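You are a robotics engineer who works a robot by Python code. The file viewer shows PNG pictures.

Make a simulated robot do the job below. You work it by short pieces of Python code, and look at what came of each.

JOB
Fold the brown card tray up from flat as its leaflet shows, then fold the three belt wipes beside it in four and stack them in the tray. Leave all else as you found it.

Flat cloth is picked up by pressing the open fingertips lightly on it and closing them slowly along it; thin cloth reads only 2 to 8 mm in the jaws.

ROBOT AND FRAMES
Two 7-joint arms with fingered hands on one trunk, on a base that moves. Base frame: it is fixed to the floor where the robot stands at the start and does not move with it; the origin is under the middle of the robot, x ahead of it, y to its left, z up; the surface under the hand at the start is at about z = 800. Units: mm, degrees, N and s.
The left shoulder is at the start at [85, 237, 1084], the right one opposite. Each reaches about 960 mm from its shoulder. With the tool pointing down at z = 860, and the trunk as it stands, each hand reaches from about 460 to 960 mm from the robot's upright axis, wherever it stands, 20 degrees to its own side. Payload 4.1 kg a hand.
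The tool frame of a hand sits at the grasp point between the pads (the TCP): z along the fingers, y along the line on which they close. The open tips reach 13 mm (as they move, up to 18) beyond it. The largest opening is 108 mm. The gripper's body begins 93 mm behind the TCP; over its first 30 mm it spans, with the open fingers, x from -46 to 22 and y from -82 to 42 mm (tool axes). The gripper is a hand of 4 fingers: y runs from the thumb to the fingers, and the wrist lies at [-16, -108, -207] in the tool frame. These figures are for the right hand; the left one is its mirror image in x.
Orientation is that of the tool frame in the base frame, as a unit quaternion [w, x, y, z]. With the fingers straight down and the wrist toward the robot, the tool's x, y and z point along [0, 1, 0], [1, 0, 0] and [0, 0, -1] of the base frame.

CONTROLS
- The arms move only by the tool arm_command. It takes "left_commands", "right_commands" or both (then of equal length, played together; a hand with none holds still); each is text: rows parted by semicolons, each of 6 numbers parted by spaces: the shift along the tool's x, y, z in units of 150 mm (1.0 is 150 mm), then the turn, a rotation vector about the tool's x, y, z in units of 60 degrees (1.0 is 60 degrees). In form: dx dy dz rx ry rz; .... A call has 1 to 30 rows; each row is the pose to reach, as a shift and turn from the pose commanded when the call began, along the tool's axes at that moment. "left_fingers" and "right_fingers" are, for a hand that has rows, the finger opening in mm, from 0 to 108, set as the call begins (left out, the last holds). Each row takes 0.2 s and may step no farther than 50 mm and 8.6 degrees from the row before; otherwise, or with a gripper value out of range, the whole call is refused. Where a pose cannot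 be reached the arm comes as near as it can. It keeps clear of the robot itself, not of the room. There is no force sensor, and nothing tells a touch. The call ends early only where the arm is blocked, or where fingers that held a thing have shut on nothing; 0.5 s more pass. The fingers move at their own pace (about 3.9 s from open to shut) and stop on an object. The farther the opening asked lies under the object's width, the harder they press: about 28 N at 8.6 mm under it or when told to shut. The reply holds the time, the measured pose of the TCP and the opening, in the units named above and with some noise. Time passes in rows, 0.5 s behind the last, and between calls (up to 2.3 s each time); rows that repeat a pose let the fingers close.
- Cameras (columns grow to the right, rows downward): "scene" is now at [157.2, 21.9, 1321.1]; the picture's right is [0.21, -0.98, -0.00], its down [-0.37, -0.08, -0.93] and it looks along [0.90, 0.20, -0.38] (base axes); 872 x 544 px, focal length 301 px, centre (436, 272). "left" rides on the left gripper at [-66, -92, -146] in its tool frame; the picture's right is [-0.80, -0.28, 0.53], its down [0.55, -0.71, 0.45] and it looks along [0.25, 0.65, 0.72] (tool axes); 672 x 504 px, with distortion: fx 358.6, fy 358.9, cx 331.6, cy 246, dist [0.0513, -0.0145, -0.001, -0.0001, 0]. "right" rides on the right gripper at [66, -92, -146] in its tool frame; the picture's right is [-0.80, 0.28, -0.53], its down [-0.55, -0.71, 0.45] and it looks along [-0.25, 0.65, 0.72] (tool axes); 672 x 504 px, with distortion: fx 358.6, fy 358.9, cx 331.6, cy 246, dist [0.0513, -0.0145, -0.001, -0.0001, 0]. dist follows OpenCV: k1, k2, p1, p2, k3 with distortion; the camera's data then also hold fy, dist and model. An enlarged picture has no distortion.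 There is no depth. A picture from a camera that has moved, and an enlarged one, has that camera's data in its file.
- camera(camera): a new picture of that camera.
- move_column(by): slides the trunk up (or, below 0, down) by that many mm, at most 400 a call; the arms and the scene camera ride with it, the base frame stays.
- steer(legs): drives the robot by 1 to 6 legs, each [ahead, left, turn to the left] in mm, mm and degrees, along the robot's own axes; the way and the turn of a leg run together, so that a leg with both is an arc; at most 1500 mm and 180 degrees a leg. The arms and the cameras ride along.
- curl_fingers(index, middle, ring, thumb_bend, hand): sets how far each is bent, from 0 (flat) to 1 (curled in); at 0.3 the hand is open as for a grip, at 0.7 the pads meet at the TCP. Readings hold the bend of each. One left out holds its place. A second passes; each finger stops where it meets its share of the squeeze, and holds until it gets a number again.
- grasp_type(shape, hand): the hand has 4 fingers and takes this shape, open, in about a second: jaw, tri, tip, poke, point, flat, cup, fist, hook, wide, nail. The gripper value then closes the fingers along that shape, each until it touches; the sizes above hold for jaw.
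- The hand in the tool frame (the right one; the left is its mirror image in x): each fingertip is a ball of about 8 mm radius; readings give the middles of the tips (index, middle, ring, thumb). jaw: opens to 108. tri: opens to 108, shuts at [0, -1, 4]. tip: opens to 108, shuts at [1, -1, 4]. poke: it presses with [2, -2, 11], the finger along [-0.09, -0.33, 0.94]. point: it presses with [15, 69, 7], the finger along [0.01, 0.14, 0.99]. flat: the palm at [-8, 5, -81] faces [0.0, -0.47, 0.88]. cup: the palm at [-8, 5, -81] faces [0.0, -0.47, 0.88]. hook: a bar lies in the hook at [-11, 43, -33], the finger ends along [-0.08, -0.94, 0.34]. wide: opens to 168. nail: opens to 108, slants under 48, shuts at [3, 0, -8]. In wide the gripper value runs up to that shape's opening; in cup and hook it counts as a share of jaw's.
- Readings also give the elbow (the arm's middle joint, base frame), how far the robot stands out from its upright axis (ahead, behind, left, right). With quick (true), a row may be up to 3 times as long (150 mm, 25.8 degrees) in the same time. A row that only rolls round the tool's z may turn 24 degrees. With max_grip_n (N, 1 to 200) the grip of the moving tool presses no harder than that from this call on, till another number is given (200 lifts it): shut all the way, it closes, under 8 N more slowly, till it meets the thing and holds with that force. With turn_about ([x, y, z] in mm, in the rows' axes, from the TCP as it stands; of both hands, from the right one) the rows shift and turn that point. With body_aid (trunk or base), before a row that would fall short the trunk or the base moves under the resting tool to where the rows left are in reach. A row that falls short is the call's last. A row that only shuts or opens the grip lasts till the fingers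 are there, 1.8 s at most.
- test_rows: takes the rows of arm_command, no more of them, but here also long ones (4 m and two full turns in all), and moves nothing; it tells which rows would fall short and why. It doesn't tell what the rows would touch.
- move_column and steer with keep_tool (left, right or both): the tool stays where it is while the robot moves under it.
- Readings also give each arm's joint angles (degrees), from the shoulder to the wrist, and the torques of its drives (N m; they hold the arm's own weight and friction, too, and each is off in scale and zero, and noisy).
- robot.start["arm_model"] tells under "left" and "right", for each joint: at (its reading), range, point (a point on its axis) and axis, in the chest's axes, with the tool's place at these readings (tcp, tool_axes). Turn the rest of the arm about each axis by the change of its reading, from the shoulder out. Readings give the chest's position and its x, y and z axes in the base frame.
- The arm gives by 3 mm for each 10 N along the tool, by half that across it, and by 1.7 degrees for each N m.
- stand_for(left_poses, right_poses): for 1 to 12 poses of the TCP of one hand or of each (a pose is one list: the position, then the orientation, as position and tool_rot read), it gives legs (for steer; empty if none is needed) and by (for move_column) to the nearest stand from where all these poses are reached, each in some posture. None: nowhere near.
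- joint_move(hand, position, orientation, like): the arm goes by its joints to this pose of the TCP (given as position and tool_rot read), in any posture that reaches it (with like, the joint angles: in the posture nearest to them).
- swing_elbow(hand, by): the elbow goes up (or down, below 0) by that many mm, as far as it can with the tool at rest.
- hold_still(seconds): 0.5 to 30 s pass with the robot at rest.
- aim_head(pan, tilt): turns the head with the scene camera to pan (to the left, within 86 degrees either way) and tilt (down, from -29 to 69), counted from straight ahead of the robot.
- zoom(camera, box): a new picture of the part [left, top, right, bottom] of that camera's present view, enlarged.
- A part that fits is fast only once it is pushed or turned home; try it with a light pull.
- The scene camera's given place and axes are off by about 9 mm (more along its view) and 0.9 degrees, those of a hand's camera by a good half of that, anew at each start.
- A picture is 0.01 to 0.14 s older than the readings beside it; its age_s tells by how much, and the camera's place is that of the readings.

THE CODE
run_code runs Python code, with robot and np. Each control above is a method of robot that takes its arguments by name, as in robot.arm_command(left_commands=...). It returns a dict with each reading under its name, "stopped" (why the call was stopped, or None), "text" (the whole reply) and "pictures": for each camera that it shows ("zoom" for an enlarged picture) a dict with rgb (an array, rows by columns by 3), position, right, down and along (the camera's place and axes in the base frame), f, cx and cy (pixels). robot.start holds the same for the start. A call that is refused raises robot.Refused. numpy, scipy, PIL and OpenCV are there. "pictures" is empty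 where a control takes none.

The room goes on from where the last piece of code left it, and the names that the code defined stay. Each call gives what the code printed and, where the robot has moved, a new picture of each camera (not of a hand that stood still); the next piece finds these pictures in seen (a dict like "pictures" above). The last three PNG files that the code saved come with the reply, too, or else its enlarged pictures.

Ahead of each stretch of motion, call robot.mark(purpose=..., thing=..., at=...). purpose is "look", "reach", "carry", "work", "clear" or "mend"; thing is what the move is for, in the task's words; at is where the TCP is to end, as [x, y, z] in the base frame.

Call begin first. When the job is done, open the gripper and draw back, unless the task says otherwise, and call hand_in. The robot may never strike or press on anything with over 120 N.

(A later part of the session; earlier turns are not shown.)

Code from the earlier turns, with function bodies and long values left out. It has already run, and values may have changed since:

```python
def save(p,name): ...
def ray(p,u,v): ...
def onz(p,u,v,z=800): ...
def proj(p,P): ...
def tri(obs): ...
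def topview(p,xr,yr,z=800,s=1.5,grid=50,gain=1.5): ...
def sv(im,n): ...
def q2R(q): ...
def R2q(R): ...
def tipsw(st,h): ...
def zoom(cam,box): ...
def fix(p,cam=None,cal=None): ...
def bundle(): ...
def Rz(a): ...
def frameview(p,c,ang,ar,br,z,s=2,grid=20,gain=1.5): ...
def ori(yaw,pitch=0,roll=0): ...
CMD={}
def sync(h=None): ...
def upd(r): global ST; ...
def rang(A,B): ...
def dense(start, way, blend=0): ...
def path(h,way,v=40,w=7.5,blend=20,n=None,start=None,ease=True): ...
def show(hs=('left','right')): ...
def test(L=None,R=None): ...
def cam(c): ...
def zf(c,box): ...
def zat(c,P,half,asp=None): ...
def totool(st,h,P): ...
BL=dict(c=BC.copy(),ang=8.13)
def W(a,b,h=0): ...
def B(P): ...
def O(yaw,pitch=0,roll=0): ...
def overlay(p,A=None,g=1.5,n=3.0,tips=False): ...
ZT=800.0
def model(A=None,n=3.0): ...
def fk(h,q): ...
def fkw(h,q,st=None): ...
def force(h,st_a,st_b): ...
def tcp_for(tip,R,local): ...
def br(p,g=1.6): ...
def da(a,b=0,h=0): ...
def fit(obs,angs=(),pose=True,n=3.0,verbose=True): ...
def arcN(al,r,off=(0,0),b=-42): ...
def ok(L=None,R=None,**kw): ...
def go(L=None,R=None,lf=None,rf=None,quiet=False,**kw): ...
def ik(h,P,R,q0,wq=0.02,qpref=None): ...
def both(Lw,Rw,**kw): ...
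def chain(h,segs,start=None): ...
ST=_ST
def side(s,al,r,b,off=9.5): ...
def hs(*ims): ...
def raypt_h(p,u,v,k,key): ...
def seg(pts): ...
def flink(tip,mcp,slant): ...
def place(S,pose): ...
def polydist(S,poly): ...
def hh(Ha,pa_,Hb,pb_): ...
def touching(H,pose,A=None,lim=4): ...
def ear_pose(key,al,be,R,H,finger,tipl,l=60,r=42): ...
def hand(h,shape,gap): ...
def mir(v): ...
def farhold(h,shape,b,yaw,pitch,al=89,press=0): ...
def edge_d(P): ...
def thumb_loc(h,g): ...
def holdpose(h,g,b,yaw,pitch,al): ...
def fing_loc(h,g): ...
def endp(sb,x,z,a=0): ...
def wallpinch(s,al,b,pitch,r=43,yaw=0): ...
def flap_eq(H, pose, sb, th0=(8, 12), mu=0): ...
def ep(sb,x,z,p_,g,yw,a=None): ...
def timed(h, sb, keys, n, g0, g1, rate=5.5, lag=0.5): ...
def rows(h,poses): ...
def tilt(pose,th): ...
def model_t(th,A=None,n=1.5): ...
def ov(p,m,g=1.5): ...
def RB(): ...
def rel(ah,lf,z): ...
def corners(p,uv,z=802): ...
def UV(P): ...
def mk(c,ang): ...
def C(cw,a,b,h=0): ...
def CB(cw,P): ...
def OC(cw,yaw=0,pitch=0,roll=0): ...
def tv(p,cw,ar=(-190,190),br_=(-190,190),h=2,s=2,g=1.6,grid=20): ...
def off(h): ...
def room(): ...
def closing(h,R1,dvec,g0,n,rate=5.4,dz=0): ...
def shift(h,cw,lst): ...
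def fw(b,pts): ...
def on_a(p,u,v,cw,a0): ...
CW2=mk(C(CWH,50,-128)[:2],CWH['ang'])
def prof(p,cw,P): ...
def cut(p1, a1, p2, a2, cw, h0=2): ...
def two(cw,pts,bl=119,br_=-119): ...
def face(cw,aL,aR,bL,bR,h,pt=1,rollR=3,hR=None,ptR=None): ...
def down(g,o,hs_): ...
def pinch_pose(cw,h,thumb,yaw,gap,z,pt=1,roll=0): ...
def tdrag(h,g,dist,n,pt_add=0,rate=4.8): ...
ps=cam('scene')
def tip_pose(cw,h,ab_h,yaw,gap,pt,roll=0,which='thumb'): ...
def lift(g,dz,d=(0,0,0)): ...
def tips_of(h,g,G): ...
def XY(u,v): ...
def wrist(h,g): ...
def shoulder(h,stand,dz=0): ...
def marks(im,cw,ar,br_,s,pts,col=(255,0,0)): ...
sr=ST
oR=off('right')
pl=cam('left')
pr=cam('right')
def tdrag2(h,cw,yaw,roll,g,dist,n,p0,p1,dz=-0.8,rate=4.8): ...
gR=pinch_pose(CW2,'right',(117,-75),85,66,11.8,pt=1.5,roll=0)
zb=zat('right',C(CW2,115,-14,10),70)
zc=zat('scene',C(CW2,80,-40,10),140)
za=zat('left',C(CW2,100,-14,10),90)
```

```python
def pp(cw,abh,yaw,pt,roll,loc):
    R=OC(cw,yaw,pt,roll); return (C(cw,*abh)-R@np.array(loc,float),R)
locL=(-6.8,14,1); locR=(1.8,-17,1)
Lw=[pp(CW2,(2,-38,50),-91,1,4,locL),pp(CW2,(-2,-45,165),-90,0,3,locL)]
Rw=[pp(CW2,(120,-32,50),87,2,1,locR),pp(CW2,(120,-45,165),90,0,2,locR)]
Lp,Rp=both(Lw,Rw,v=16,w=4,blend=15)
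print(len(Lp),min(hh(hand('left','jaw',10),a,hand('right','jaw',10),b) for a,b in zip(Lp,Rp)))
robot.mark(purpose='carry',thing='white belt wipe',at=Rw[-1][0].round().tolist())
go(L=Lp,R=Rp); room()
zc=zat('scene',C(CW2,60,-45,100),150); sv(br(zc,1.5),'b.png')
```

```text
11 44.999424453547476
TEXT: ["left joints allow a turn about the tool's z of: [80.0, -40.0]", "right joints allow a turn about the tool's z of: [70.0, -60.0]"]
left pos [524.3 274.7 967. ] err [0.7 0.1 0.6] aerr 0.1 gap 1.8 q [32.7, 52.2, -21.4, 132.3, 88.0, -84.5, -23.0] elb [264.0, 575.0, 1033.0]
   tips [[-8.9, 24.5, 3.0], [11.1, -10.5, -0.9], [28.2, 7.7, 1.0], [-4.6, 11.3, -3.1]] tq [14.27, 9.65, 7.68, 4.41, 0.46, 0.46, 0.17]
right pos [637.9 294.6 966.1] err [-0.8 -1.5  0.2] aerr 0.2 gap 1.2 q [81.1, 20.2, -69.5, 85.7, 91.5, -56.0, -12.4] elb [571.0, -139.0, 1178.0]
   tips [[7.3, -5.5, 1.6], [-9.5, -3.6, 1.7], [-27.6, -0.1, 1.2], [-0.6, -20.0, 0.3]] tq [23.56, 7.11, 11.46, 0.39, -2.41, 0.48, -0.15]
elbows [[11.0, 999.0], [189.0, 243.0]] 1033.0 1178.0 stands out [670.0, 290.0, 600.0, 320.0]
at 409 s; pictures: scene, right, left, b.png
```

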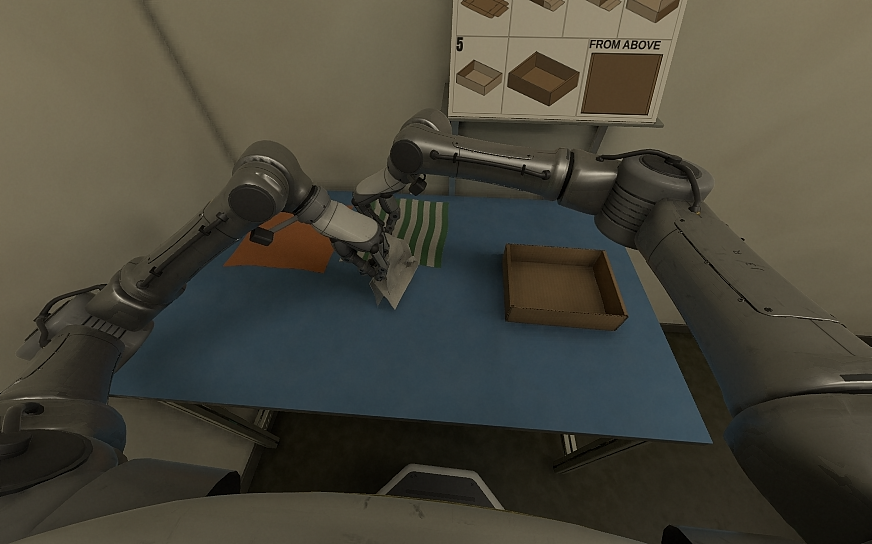

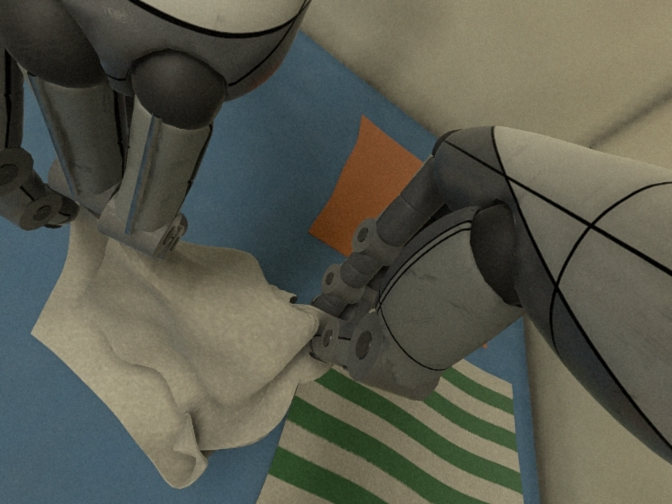

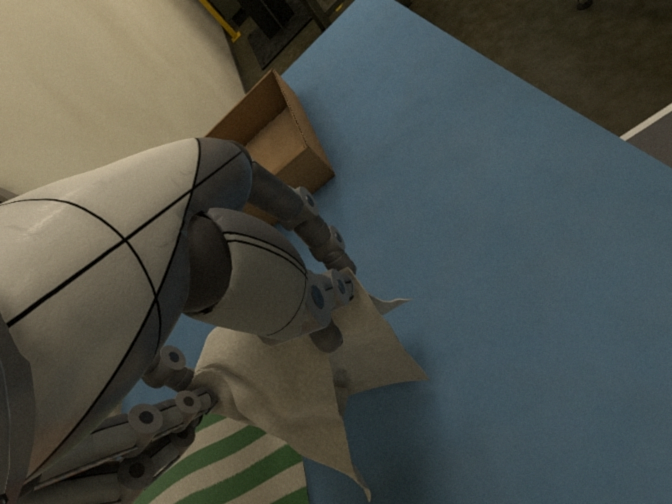

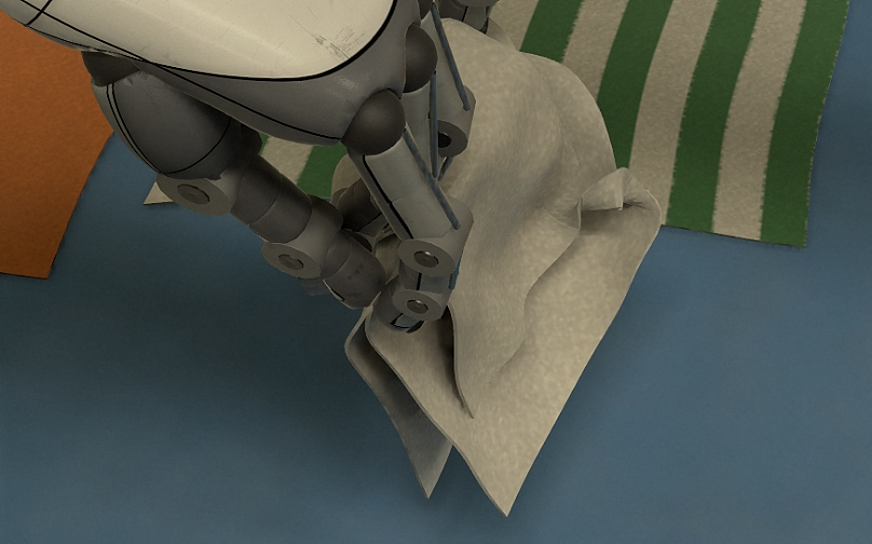

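```python
pl=cam('left'); pr=cam('right')
for nm,o in [('BR',[(zc,507,516),(pl,409,299),(pr,31,333)]),('BL',[(zc,428,498),(pl,429,378)]),('TR',[(zc,472,417),(pr,100,335)]),('TL',[(zc,300,290),(pl,369,500)]),('crR',[(zc,650,195),(pr,185,485)])]:
    X,e=tri(o); print(nm,CB(CW2,X).round(0),e)
za=zf('left',[150,240,470,504]); zb=zf('right',[0,180,400,504]); sv(hs(br(za,1.7),br(zb,1.4)),'a.png')
```

```text
BR [[ -6. -77.  55.]] [0.4, 0.7, 0.3]
BL [[ 26. -34.   5.]] [3.0, 3.0]
TR [[ 25. -63.  67.]] [2.8, 2.8]
TL [[101.  28.  30.]] [2.0, 2.0]
crR [[ 101. -115.  103.]] [1.1, 1.1]
at 410 s; pictures: a.png
```

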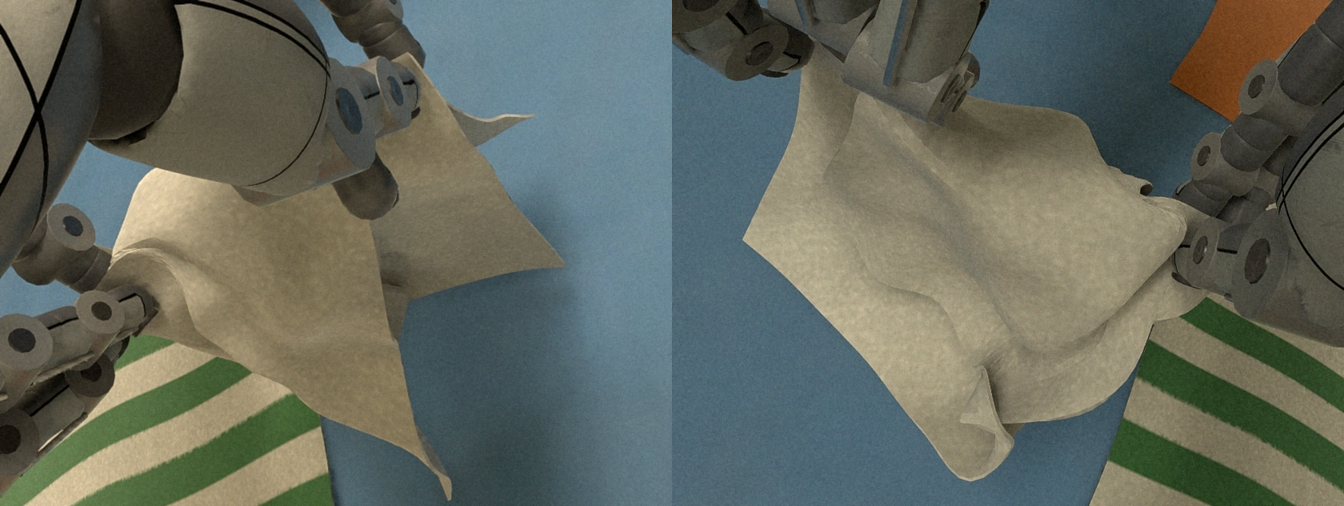

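```python
print(CB(CW2,pl['position']).round(0))
for nm,uv in [('TL',(369,500)),('edge1',(345,440)),('edge0',(333,375)),('sil',(300,450)),('sil2',(250,425)),('BL',(429,378)),('BLside',(345,393))]:
    print(nm,[CB(CW2,onz(pl,*uv,ZT+h))[0,:2].round(0).tolist()+[h] for h in (20,50,80,110,140)])
zc2=zat('scene',C(CW2,60,-10,100),70); sv(br(zc2,1.8),'a.png')
```

```text
[[-64.  64. 315.]]
TL [[104.0, 28.0, 20], [87.0, 32.0, 50], [70.0, 35.0, 80], [53.0, 39.0, 110], [36.0, 43.0, 140]]
edge1 [[110.0, -17.0, 20], [92.0, -9.0, 50], [75.0, -1.0, 80], [57.0, 8.0, 110], [39.0, 16.0, 140]]
edge0 [[103.0, -72.0, 20], [86.0, -58.0, 50], [69.0, -44.0, 80], [52.0, -30.0, 110], [35.0, -17.0, 140]]
sil [[158.0, -28.0, 20], [136.0, -19.0, 50], [113.0, -9.0, 80], [90.0, 0.0, 110], [68.0, 9.0, 140]]
sil2 [[214.0, -74.0, 20], [186.0, -60.0, 50], [157.0, -46.0, 80], [129.0, -32.0, 110], [101.0, -18.0, 140]]
BL [[19.0, -27.0, 20], [10.0, -18.0, 50], [2.0, -9.0, 80], [-6.0, 1.0, 110], [-15.0, 10.0, 140]]
BLside [[96.0, -51.0, 20], [80.0, -40.0, 50], [64.0, -28.0, 80], [47.0, -16.0, 110], [31.0, -4.0, 140]]
at 410 s; pictures: a.png
```

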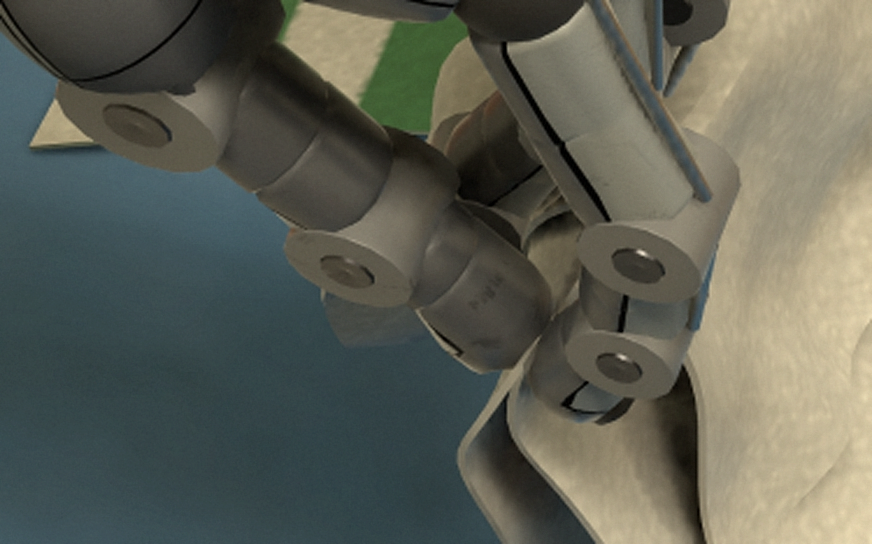

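```python
def tray_clear(h,g,gap):
    S=place(np.vstack(list(hand(h,'jaw',gap).values())),g); q=CB(BL,S[:,:3]); r=S[:,3]; out={}
    for nm,lo,hi in [('near',(-99,-124,0),(-95,124,66)),('far',(95,-124,0),(99,124,66)),('left',(-99,114.5,0),(99,124,67)),('right',(-99,-124,0),(99,-114.5,67))]:
        d=np.maximum(np.maximum(np.array(lo)-q,q-np.array(hi)),0); out[nm]=round(float((np.linalg.norm(d,axis=1)-r).min()))
    out['floor']=round(float((q[:,2]-r).min())); return out
print(CB(BL,C(CW2,-2,-45,165)).round(0),CB(BL,C(CW2,120,-45,165)).round(0))
aL,aR=-73,49
for b_,h_ in [(120,118),(60,100),(0,62),(-45,30),(-58,20)]:
    for gap in ((8,) if b_>-58 else (8,30,45)):
        a=pp(BL,(aL,b_,h_),-90,0,0,locL); b=pp(BL,(aR,b_,h_),90,0,-2,locR)
        print(b_,h_,gap,tray_clear('left',a,gap),tray_clear('right',b,gap),round(hh(hand('left','jaw',gap),a,hand('right','jaw',gap),b)))
```

```text
[[-117.  408.  165.]] [[  5. 408. 165.]]
120 118 8 {'near': 45, 'far': 135, 'left': 40, 'right': 217, 'floor': 107} {'near': 139, 'far': 54, 'left': 41, 'right': 229, 'floor': 107} 51
60 100 8 {'near': 29, 'far': 130, 'left': 33, 'right': 154, 'floor': 89} {'near': 132, 'far': 32, 'left': 29, 'right': 169, 'floor': 89} 51
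0 62 8 {'near': 11, 'far': 125, 'left': 71, 'right': 89, 'floor': 51} {'near': 128, 'far': 8, 'left': 59, 'right': 101, 'floor': 51} 51
-45 30 8 {'near': 10, 'far': 123, 'left': 103, 'right': 41, 'floor': 19} {'near': 112, 'far': 7, 'left': 100, 'right': 49, 'floor': 19} 51
-58 20 8 {'near': 10, 'far': 122, 'left': 103, 'right': 28, 'floor': 9} {'near': 105, 'far': 7, 'left': 112, 'right': 34, 'floor': 9} 51
-58 20 30 {'near': 10, 'far': 122, 'left': 103, 'right': 22, 'floor': 9} {'near': 105, 'far': 7, 'left': 107, 'right': 30, 'floor': 9} 50
-58 20 45 {'near': 10, 'far': 122, 'left': 103, 'right': 16, 'floor': 9} {'near': 105, 'far': 7, 'left': 101, 'right': 27, 'floor': 9} 50
at 410 s; pictures: none, as the robot has not moved
```

```python
p2=cam('scene')
for o in [[(ps,715,95),(p2,663,125)],[(ps,527,88),(p2,448,116)]]:
    X,e=tri(o); print(X.round(0),UV(X),e)
pts=[(300,150),(190,124),(120,114),(60,98),(0,64),(-42,32),(-57,21)]
def tp_(b_,h_,aL=-74,aR=48,f=1): return pp(BL,(aL,b_,h_),-90,0,0,locL),pp(BL,(aR,b_,h_),90,0,-2,locR)
Lw=[tp_(b_,h_,-74-(b_>200)*12,48-(b_>200)*12)[0] for b_,h_ in pts]; Rw=[tp_(b_,h_,-74-(b_>200)*12,48-(b_>200)*12)[1] for b_,h_ in pts]
Lp,Rp=both(Lw,Rw,v=24,w=4,blend=20); print(len(Lp),ok(Lp,Rp))
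```

```text
[ 913. -243. 1135.] [[508.  81.]] [1.6, 1.6]
[ 834.  188. 1141.] [[505. 519.]] [1.1, 1.1]
22 (True, ['every row is in reach'])
at 410 s; pictures: scene
```

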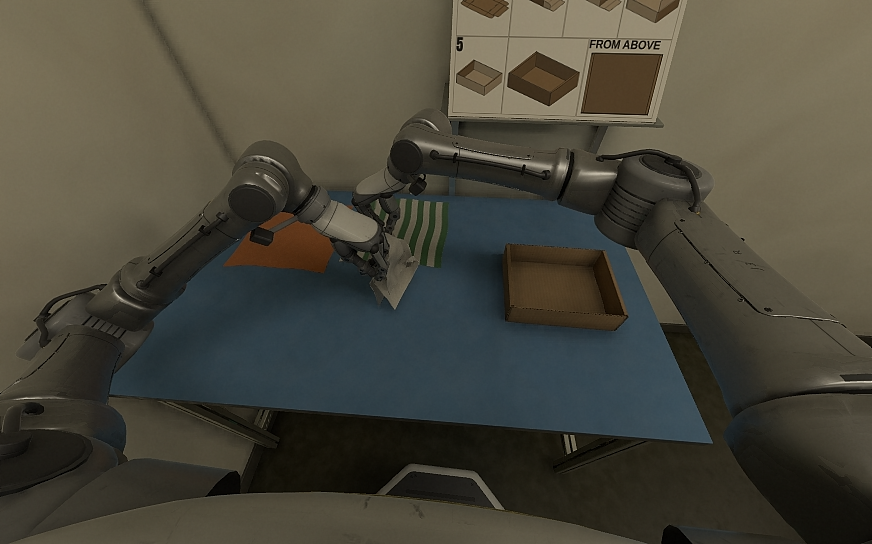

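```python
Lp,Rp=both(Lw[:4],Rw[:4],v=28,w=4,blend=25)
robot.mark(purpose='carry',thing='white belt wipe',at=Rw[-1][0].round().tolist())
go(L=Lp,R=Rp); room()
zc=zat('scene',W(-10,80,60),170); sv(br(zc,1.5),'b.png')
```

```text
TEXT: ["left joints allow a turn about the tool's z of: [70.0, -100.0]", "right joints allow a turn about the tool's z of: [70.0, -130.0]"]
left pos [621.7 -64.1 899.3] err [ 1.  -1.6  0.3] aerr 0.3 gap 1.8 q [55.8, 11.9, -53.9, 99.6, 61.7, -74.3, -7.5] elb [437.0, 322.0, 1012.0]
   tips [[-8.9, 24.5, 3.0], [11.1, -10.5, -0.9], [28.2, 7.7, 1.0], [-4.7, 12.1, -2.8]] tq [19.01, -1.66, 7.83, 7.3, 0.08, 0.79, 0.1]
right pos [734.4 -44.1 898.6] err [-1.4 -3.  -0.5] aerr 0.4 gap 1.2 q [62.5, 55.3, -62.9, 96.1, 104.6, -58.1, -46.7] elb [515.0, -391.0, 1156.0]
   tips [[7.3, -5.5, 1.6], [-9.5, -3.6, 1.7], [-27.6, -0.1, 1.2], [-0.6, -20.0, 0.3]] tq [21.08, 9.18, 11.84, 0.69, -1.86, 0.62, -0.07]
elbows [[137.0, 720.0], [90.0, 4.0]] 1012.0 1156.0 stands out [710.0, 290.0, 320.0, 560.0]
at 414 s; pictures: scene, right, left, b.png
```

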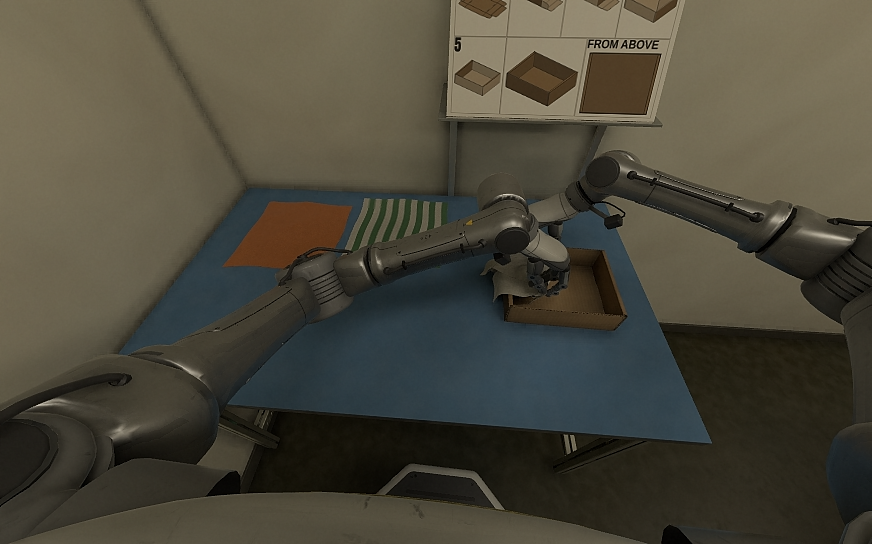

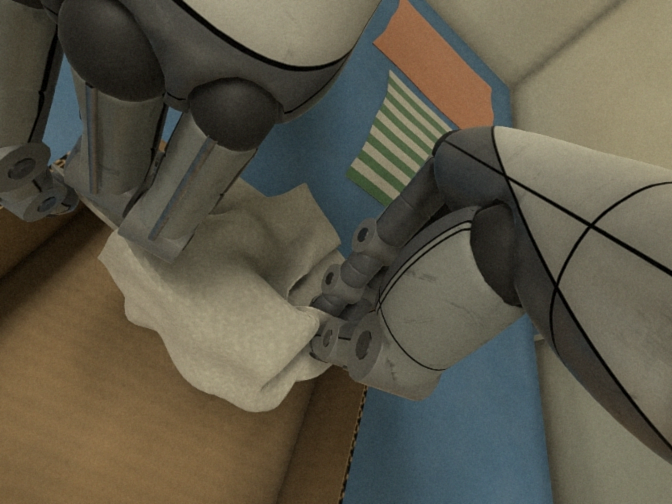

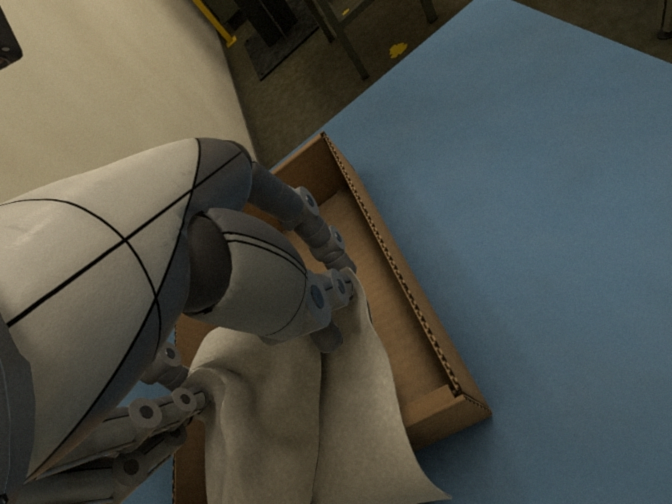

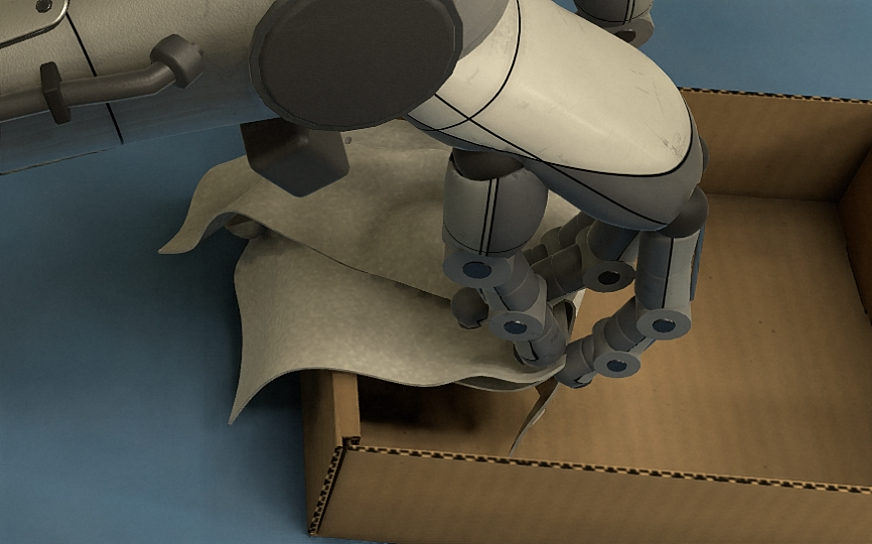

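```python
oL=off('left'); oR=off('right')
pts2=[(20,84),(-25,54),(-52,30),(-60,21)]
Lp,Rp=both([tp_(b_,h_)[0] for b_,h_ in pts2],[tp_(b_,h_,aR=49)[1] for b_,h_ in pts2],v=16,w=4,blend=15)
go(L=Lp,R=Rp); room()
zc=zat('scene',W(0,20,30),150); sv(br(zc,1.6),'b.png')
```

```text
TEXT: ["left joints allow a turn about the tool's z of: [40.0, -70.0]", "right joints allow a turn about the tool's z of: [70.0, -120.0]"]
left pos [ 640.3 -181.8  822. ] err [ 0.7 -0.8  0. ] aerr 0.3 gap 1.8 q [64.1, -1.7, -68.0, 74.0, 63.7, -55.9, -8.9] elb [454.0, 220.0, 1040.0]
   tips [[-8.9, 24.5, 3.0], [11.1, -10.5, -0.9], [28.2, 7.7, 1.0], [-4.7, 12.1, -2.8]] tq [19.48, -2.81, 7.99, 6.73, -0.03, 0.77, 0.18]
right pos [ 755.  -161.6  823.8] err [-0.6 -2.1  1.7] aerr 0.4 gap 1.4 q [54.0, 58.4, -60.2, 83.9, 111.0, -61.1, -67.7] elb [485.0, -424.0, 1127.0]
   tips [[7.3, -5.5, 1.6], [-8.9, -3.3, 1.7], [-27.6, -0.1, 1.2], [-0.6, -20.0, 0.3]] tq [19.42, 10.79, 9.41, 1.07, -1.44, 0.25, 0.0]
elbows [[136.0, 617.0], [55.0, -23.0]] 1040.0 1127.0 stands out [710.0, 290.0, 310.0, 580.0]
at 418 s; pictures: scene, right, left, b.png
```

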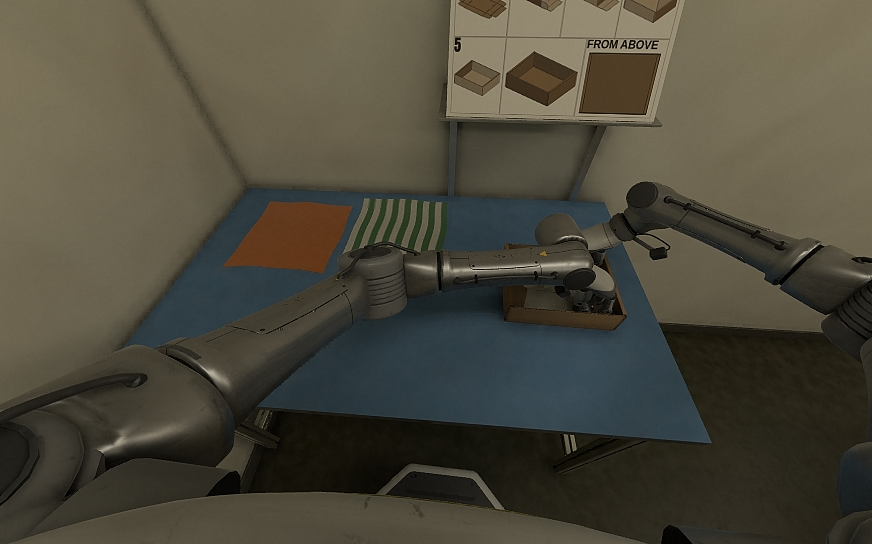

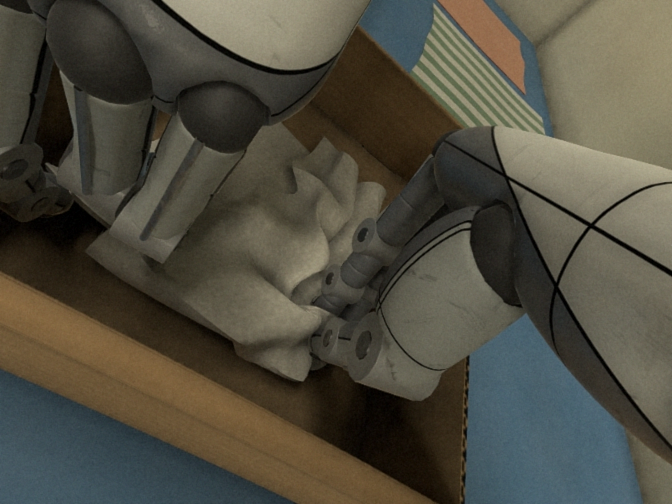

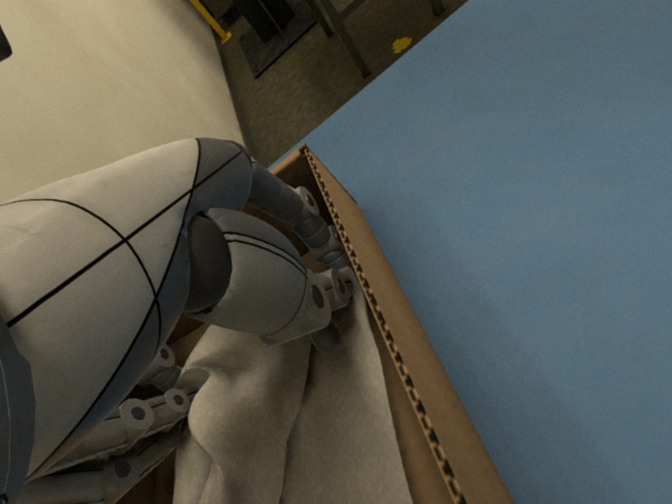

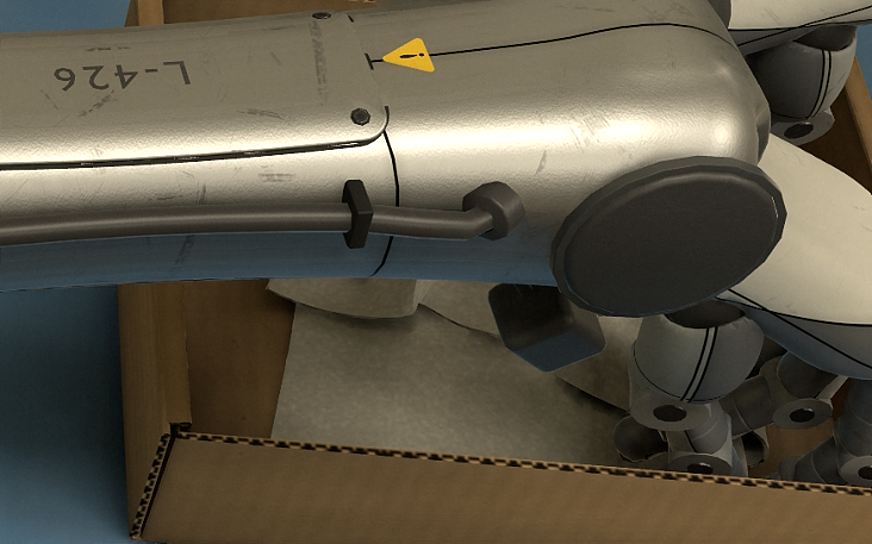

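```python
rel_=[(0,0,0),(0,-1,0),(0,-2,1),(0,-3,3),(0,-3,8),(0,-2,18),(0,0,32),(0,2,50),(0,4,68),(0,6,82),(0,8,88)]
Lp=shift('left',BL,[(-max(0,h-50)*0.8,b_,h) for a_,b_,h in rel_]); Rp=shift('right',BL,[(0,b_-max(0,h-50)*0.5,h) for a_,b_,h in rel_])
robot.mark(purpose='clear',thing='white belt wipe',at=Rp[-1][0].round().tolist())
go(L=Lp,R=Rp,lf=40,rf=40); room()
pl=cam('left'); pr=cam('right'); zc=zat('scene',W(0,0,10),150)
sv(hs(*[tv(p,BL,(-110,110),(-130,130),h=10,s=2.6,g=1.7) for p in (pl,pr)]),'b.png'); sv(br(zc,1.6),'a.png')
```

```text
TEXT: ["left joints allow a turn about the tool's z of: [60.0, -90.0]", "right joints allow a turn about the tool's z of: [80.0, -130.0]"]
left pos [ 608.5 -179.1  909.5] err [ 0.2 -1.2 -0.5] aerr 0.2 gap 41.6 q [70.0, 4.1, -67.2, 89.4, 64.6, -61.3, 3.6] elb [476.0, 249.0, 1081.0]
   tips [[-9.1, 27.9, 3.4], [9.9, 28.2, 4.2], [27.8, 28.0, 0.0], [2.5, -28.8, 3.1]] tq [20.27, 1.4, 10.2, 5.28, -0.94, 0.85, 0.05]
right pos [ 757.1 -172.1  909.2] err [-0.2 -1.8 -0.9] aerr 0.3 gap 39.3 q [58.8, 64.2, -57.6, 88.9, 114.4, -66.1, -63.3] elb [481.0, -442.0, 1172.0]
   tips [[8.2, 27.5, 3.6], [-10.0, 28.2, 4.9], [-27.7, 27.8, 0.1], [-1.9, -28.1, 2.7]] tq [20.64, 10.29, 11.02, 1.04, -0.63, 0.19, 0.27]
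elbows [[163.0, 641.0], [48.0, -40.0]] 1081.0 1172.0 stands out [710.0, 290.0, 310.0, 600.0]
at 422 s; pictures: scene, right, left, b.png, a.png
```

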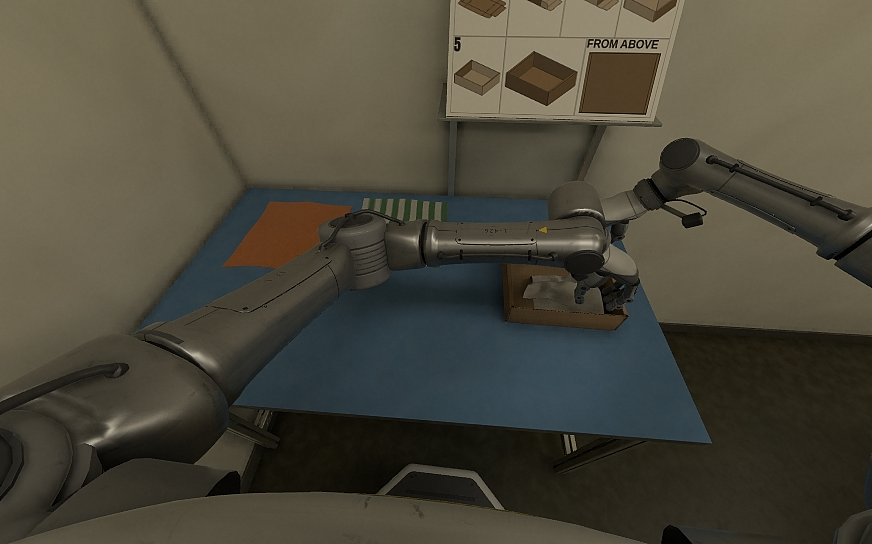

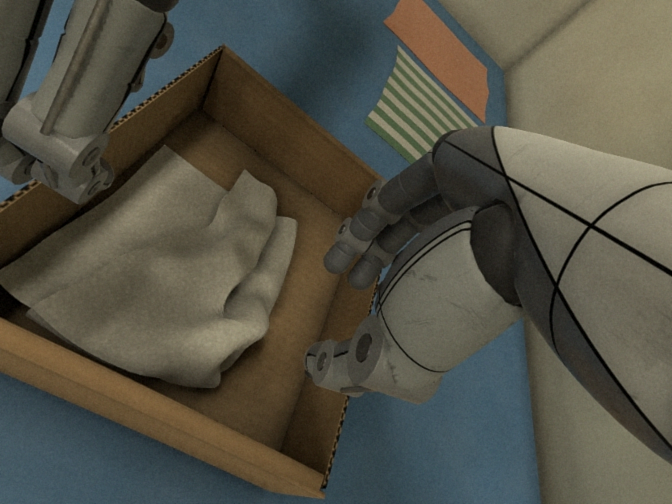

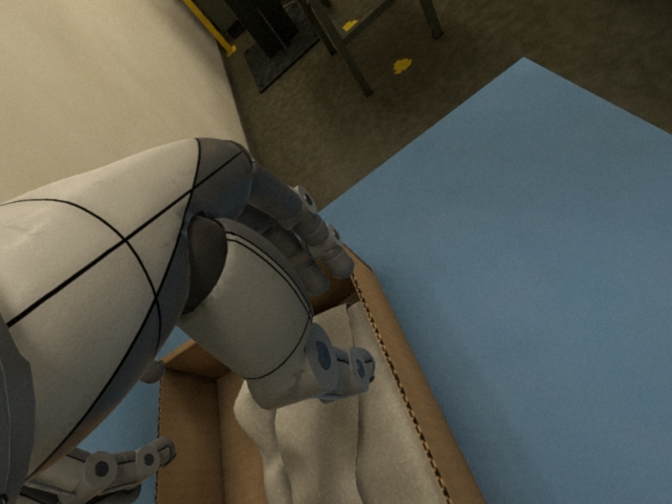

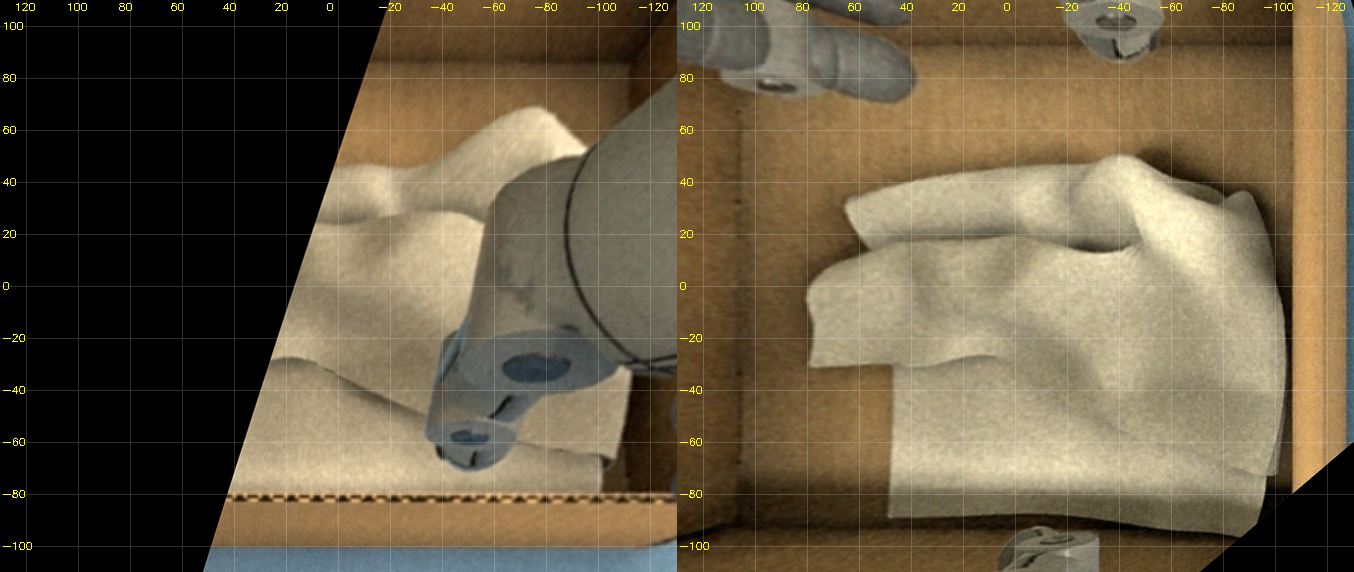

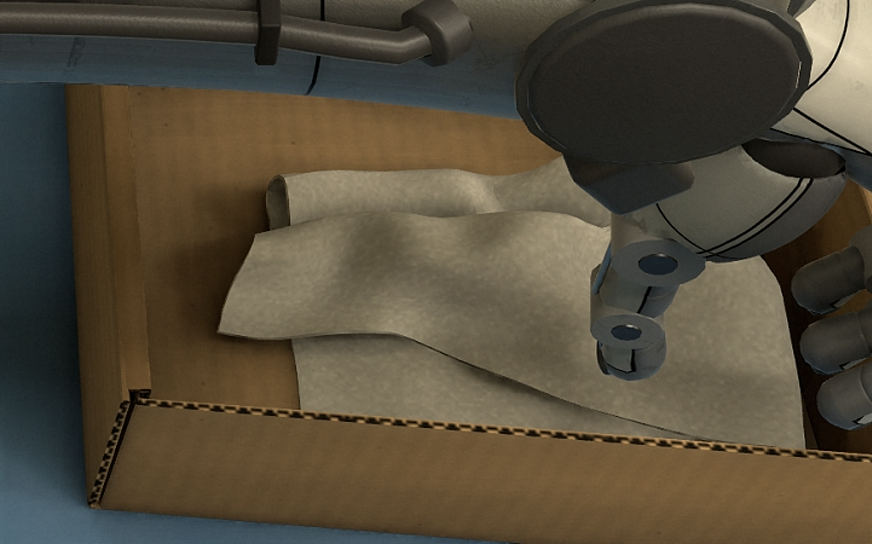

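```python
for nm,o in [('TL',[(zc,218,333),(pr,245,171)]),('pleat',[(zc,256,234),(pr,275,195)]),('crL',[(zc,278,176),(pr,296,220)]),('fold4',[(pl,347,305),(pr,27,315)])]:
    X,e=tri(o); print(nm,CB(BL,X).round(0),e)
def finger_pose(cw,h,abh,yaw,gap,pt,roll=0,x=9):
    R=OC(cw,yaw,pt,roll); loc=np.array([x if h=='right' else -x,gap/2+7.7,4.]); return (C(cw,*abh)-R@loc,R)
for abh in [(-15,60,11),(-63,60,11)]:
    for pt in (10,15):
        print('L',abh,pt,tray_clear('left',tip_pose(BL,'left',abh,-90,40,pt),40))
    for pt,rl in ((-12,-6),(-18,-6),(-18,0)):
        g=finger_pose(BL,'right',abh,90,40,pt,rl); print('R',abh,pt,rl,tray_clear('right',g,40),CB(BL,tips_of('right',g,40)).round(0).tolist())
zb=zat('right',W(0,0,10),130); sv(br(zb,1.9),'a.png')
```

```text
TL [[-30.  77.  10.]] [0.5, 0.5]
pleat [[ 2. 64. 23.]] [0.4, 0.4]
crL [[28. 54. 23.]] [0.2, 0.2]
fold4 [[ -70. -101.   16.]] [0.9, 0.9]
L (-15, 60, 11) 10 {'near': 59, 'far': 73, 'left': 23, 'right': 96, 'floor': 2}
L (-15, 60, 11) 15 {'near': 59, 'far': 74, 'left': 17, 'right': 98, 'floor': 2}
R (-15, 60, 11) -12 -6 {'near': 63, 'far': 66, 'left': 21, 'right': 112, 'floor': 3} [[-15.0, 60.0, 11.0], [4.0, 60.0, 13.0], [21.0, 62.0, 18.0], [-4.0, 6.0, 25.0]]
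R (-15, 60, 11) -18 -6 {'near': 62, 'far': 66, 'left': 14, 'right': 113, 'floor': 3} [[-15.0, 60.0, 11.0], [4.0, 61.0, 13.0], [21.0, 62.0, 18.0], [-4.0, 8.0, 31.0]]
R (-15, 60, 11) -18 0 {'near': 69, 'far': 61, 'left': 15, 'right': 113, 'floor': 3} [[-15.0, 60.0, 11.0], [4.0, 60.0, 11.0], [22.0, 61.0, 14.0], [-4.0, 8.0, 30.0]]
L (-63, 60, 11) 10 {'near': 11, 'far': 121, 'left': 23, 'right': 96, 'floor': 2}
L (-63, 60, 11) 15 {'near': 11, 'far': 122, 'left': 17, 'right': 98, 'floor': 2}
R (-63, 60, 11) -12 -6 {'near': 15, 'far': 114, 'left': 21, 'right': 112, 'floor': 3} [[-63.0, 60.0, 11.0], [-44.0, 60.0, 13.0], [-27.0, 62.0, 18.0], [-52.0, 6.0, 25.0]]
R (-63, 60, 11) -18 -6 {'near': 15, 'far': 114, 'left': 14, 'right': 113, 'floor': 3} [[-63.0, 60.0, 11.0], [-44.0, 61.0, 13.0], [-27.0, 62.0, 18.0], [-52.0, 8.0, 31.0]]
R (-63, 60, 11) -18 0 {'near': 21, 'far': 109, 'left': 15, 'right': 113, 'floor': 3} [[-63.0, 60.0, 11.0], [-44.0, 60.0, 11.0], [-26.0, 61.0, 14.0], [-52.0, 8.0, 30.0]]
at 422 s; pictures: a.png
```

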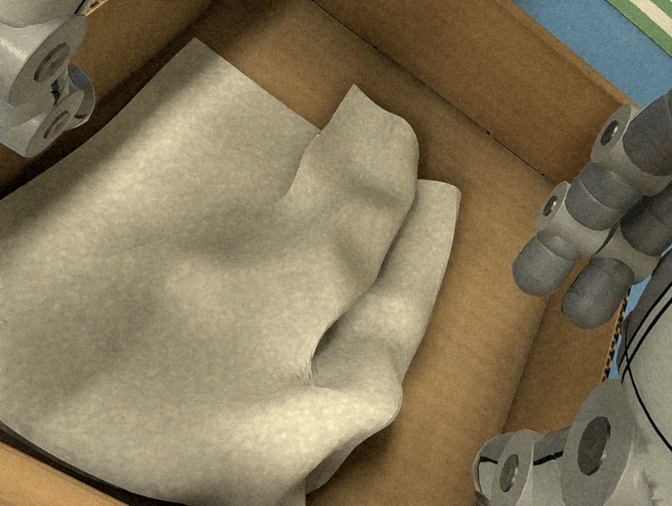

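```python
g0=tip_pose(BL,'left',(-17,57,10.8),-90,41,17,0); g1=tip_pose(BL,'left',(-64,56,10.8),-90,41,17,0)
def liftB(g,dz,d=(0,0,0)): return (g[0]+np.array([0,0,dz])+Rz(BL['ang'])@np.array(d,float),g[1])
Lp=path('left',[liftB(g0,85,(-25,-25,0)),liftB(g0,45,(-6,-4,0)),liftB(g0,12)],v=20,w=5,blend=15)
print([ (min(tray_clear('left',g,41).values()),round(hh(hand('left','jaw',41),g,hand('right','jaw',40),CMD['right']))) for g in Lp+[g0,g1]])
```

```text
[(32, 76), (34, 62), (41, 46), (49, 35), (49, 29), (49, 24), (37, 20), (22, 21), (14, 22), (2, 25), (2, 64)]
at 422 s; pictures: none, as the robot has not moved
```

```python
robot.mark(purpose='mend',thing='white belt wipe',at=g1[0].round().tolist())
sl=ST; oL=off('left')
go(L=Lp+[liftB((g0[0]-oL,g0[1]),d) for d in (5,1.5,0)],quiet=True); print(force('left',sl,ST),off('left').round(1),CB(BL,tipsw(ST,'left')).round(1).tolist())
go(L=path('left',[(g1[0]-oL,g1[1])],v=7),quiet=True); print(force('left',sl,ST),off('left').round(1),CB(BL,tipsw(ST,'left')).round(1).tolist())
pl=cam('left'); pr=cam('right'); zc=zat('scene',W(0,0,10),150)
sv(hs(*[tv(p,BL,(-110,110),(-130,130),h=10,s=2.6,g=1.7) for p in (pl,pr)]),'b.png'); sv(br(zc,1.6),'a.png')
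```

```text
TEXT: ["left joints allow a turn about the tool's z of: [60.0, -80.0]"]
[1.9 3.4 5.1] [ 0.1 -0.1  1.9] [[-28.3, 4.2, 28.5], [-9.3, 3.7, 27.8], [8.6, 5.0, 31.8], [-17.1, 57.9, 13.6]]
TEXT: ["left joints allow a turn about the tool's z of: [160.0, -70.0]"]
[3.7 3.1 4.8] [ 1.3 -0.5  2. ] [[-74.2, 2.6, 28.5], [-55.2, 2.0, 27.9], [-37.3, 3.3, 31.9], [-63.5, 56.8, 12.4]]
at 427 s; pictures: scene, left, b.png, a.png
```

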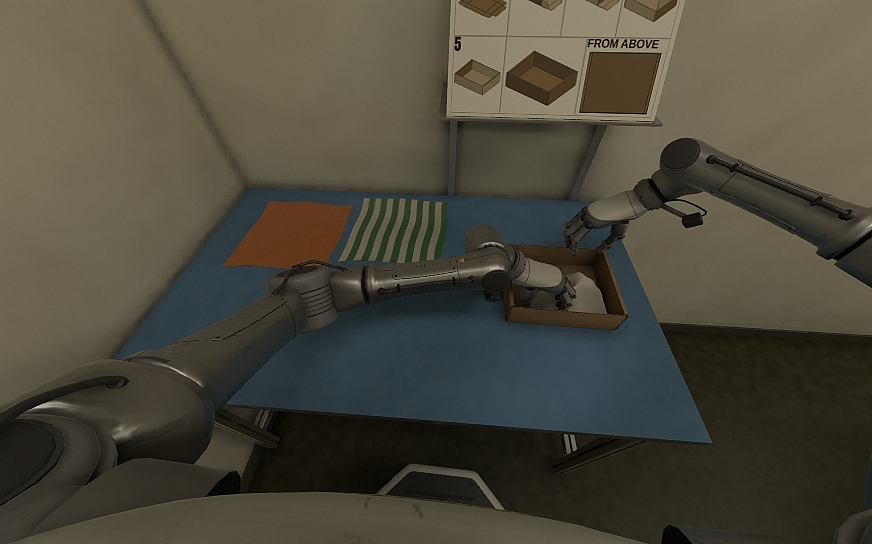

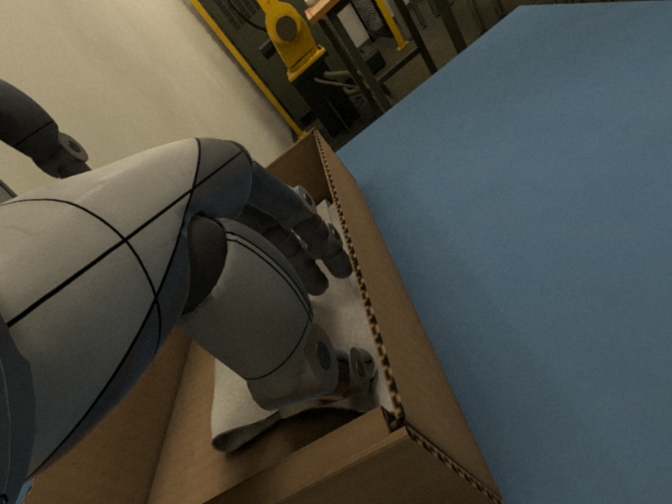

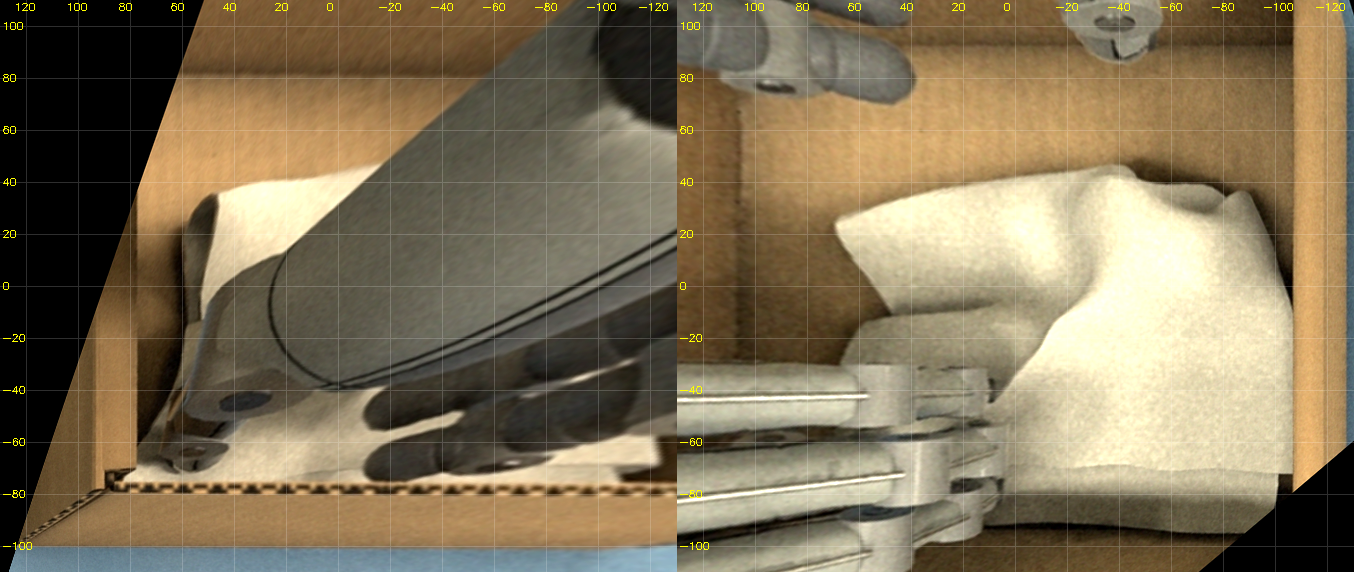

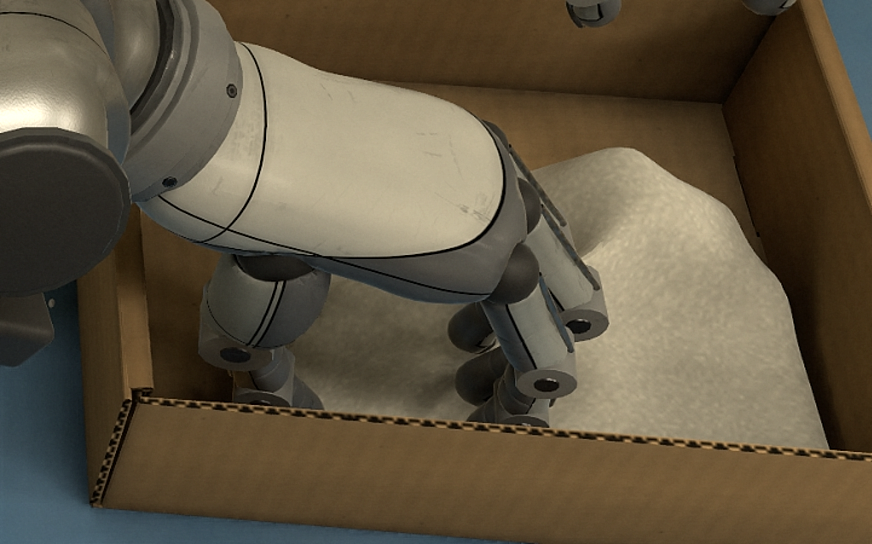

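```python
g=CMD['left']
Lp=path('left',[liftB(g,14,(1,0,0)),liftB(g,75,(2,5,0)),(W(-70,120,125),O(-75,10))],v=24,w=6,blend=20)
print([min(tray_clear('left',x,41).values()) for x in Lp])
robot.mark(purpose='clear',thing='white belt wipe',at=Lp[-1][0].round().tolist())
go(L=Lp,quiet=True)
pl=cam('left'); pr=cam('right'); zc=zat('scene',W(0,0,10),150); zb=zat('right',W(-15,-10,10),130); za=zat('left',W(-15,10,10),130)
sv(hs(*[tv(p,BL,(-110,110),(-130,130),h=10,s=2.6,g=1.7) for p in (zc,zb)]),'b.png'); sv(hs(br(zb,1.8),br(za,1.7)),'a.png')
```

```text
[12, 13, 20, 30, 28, 30, 40, 47]
TEXT: ["left joints allow a turn about the tool's z of: [200.0, -90.0]"]
at 429 s; pictures: scene, left, b.png, a.png
```

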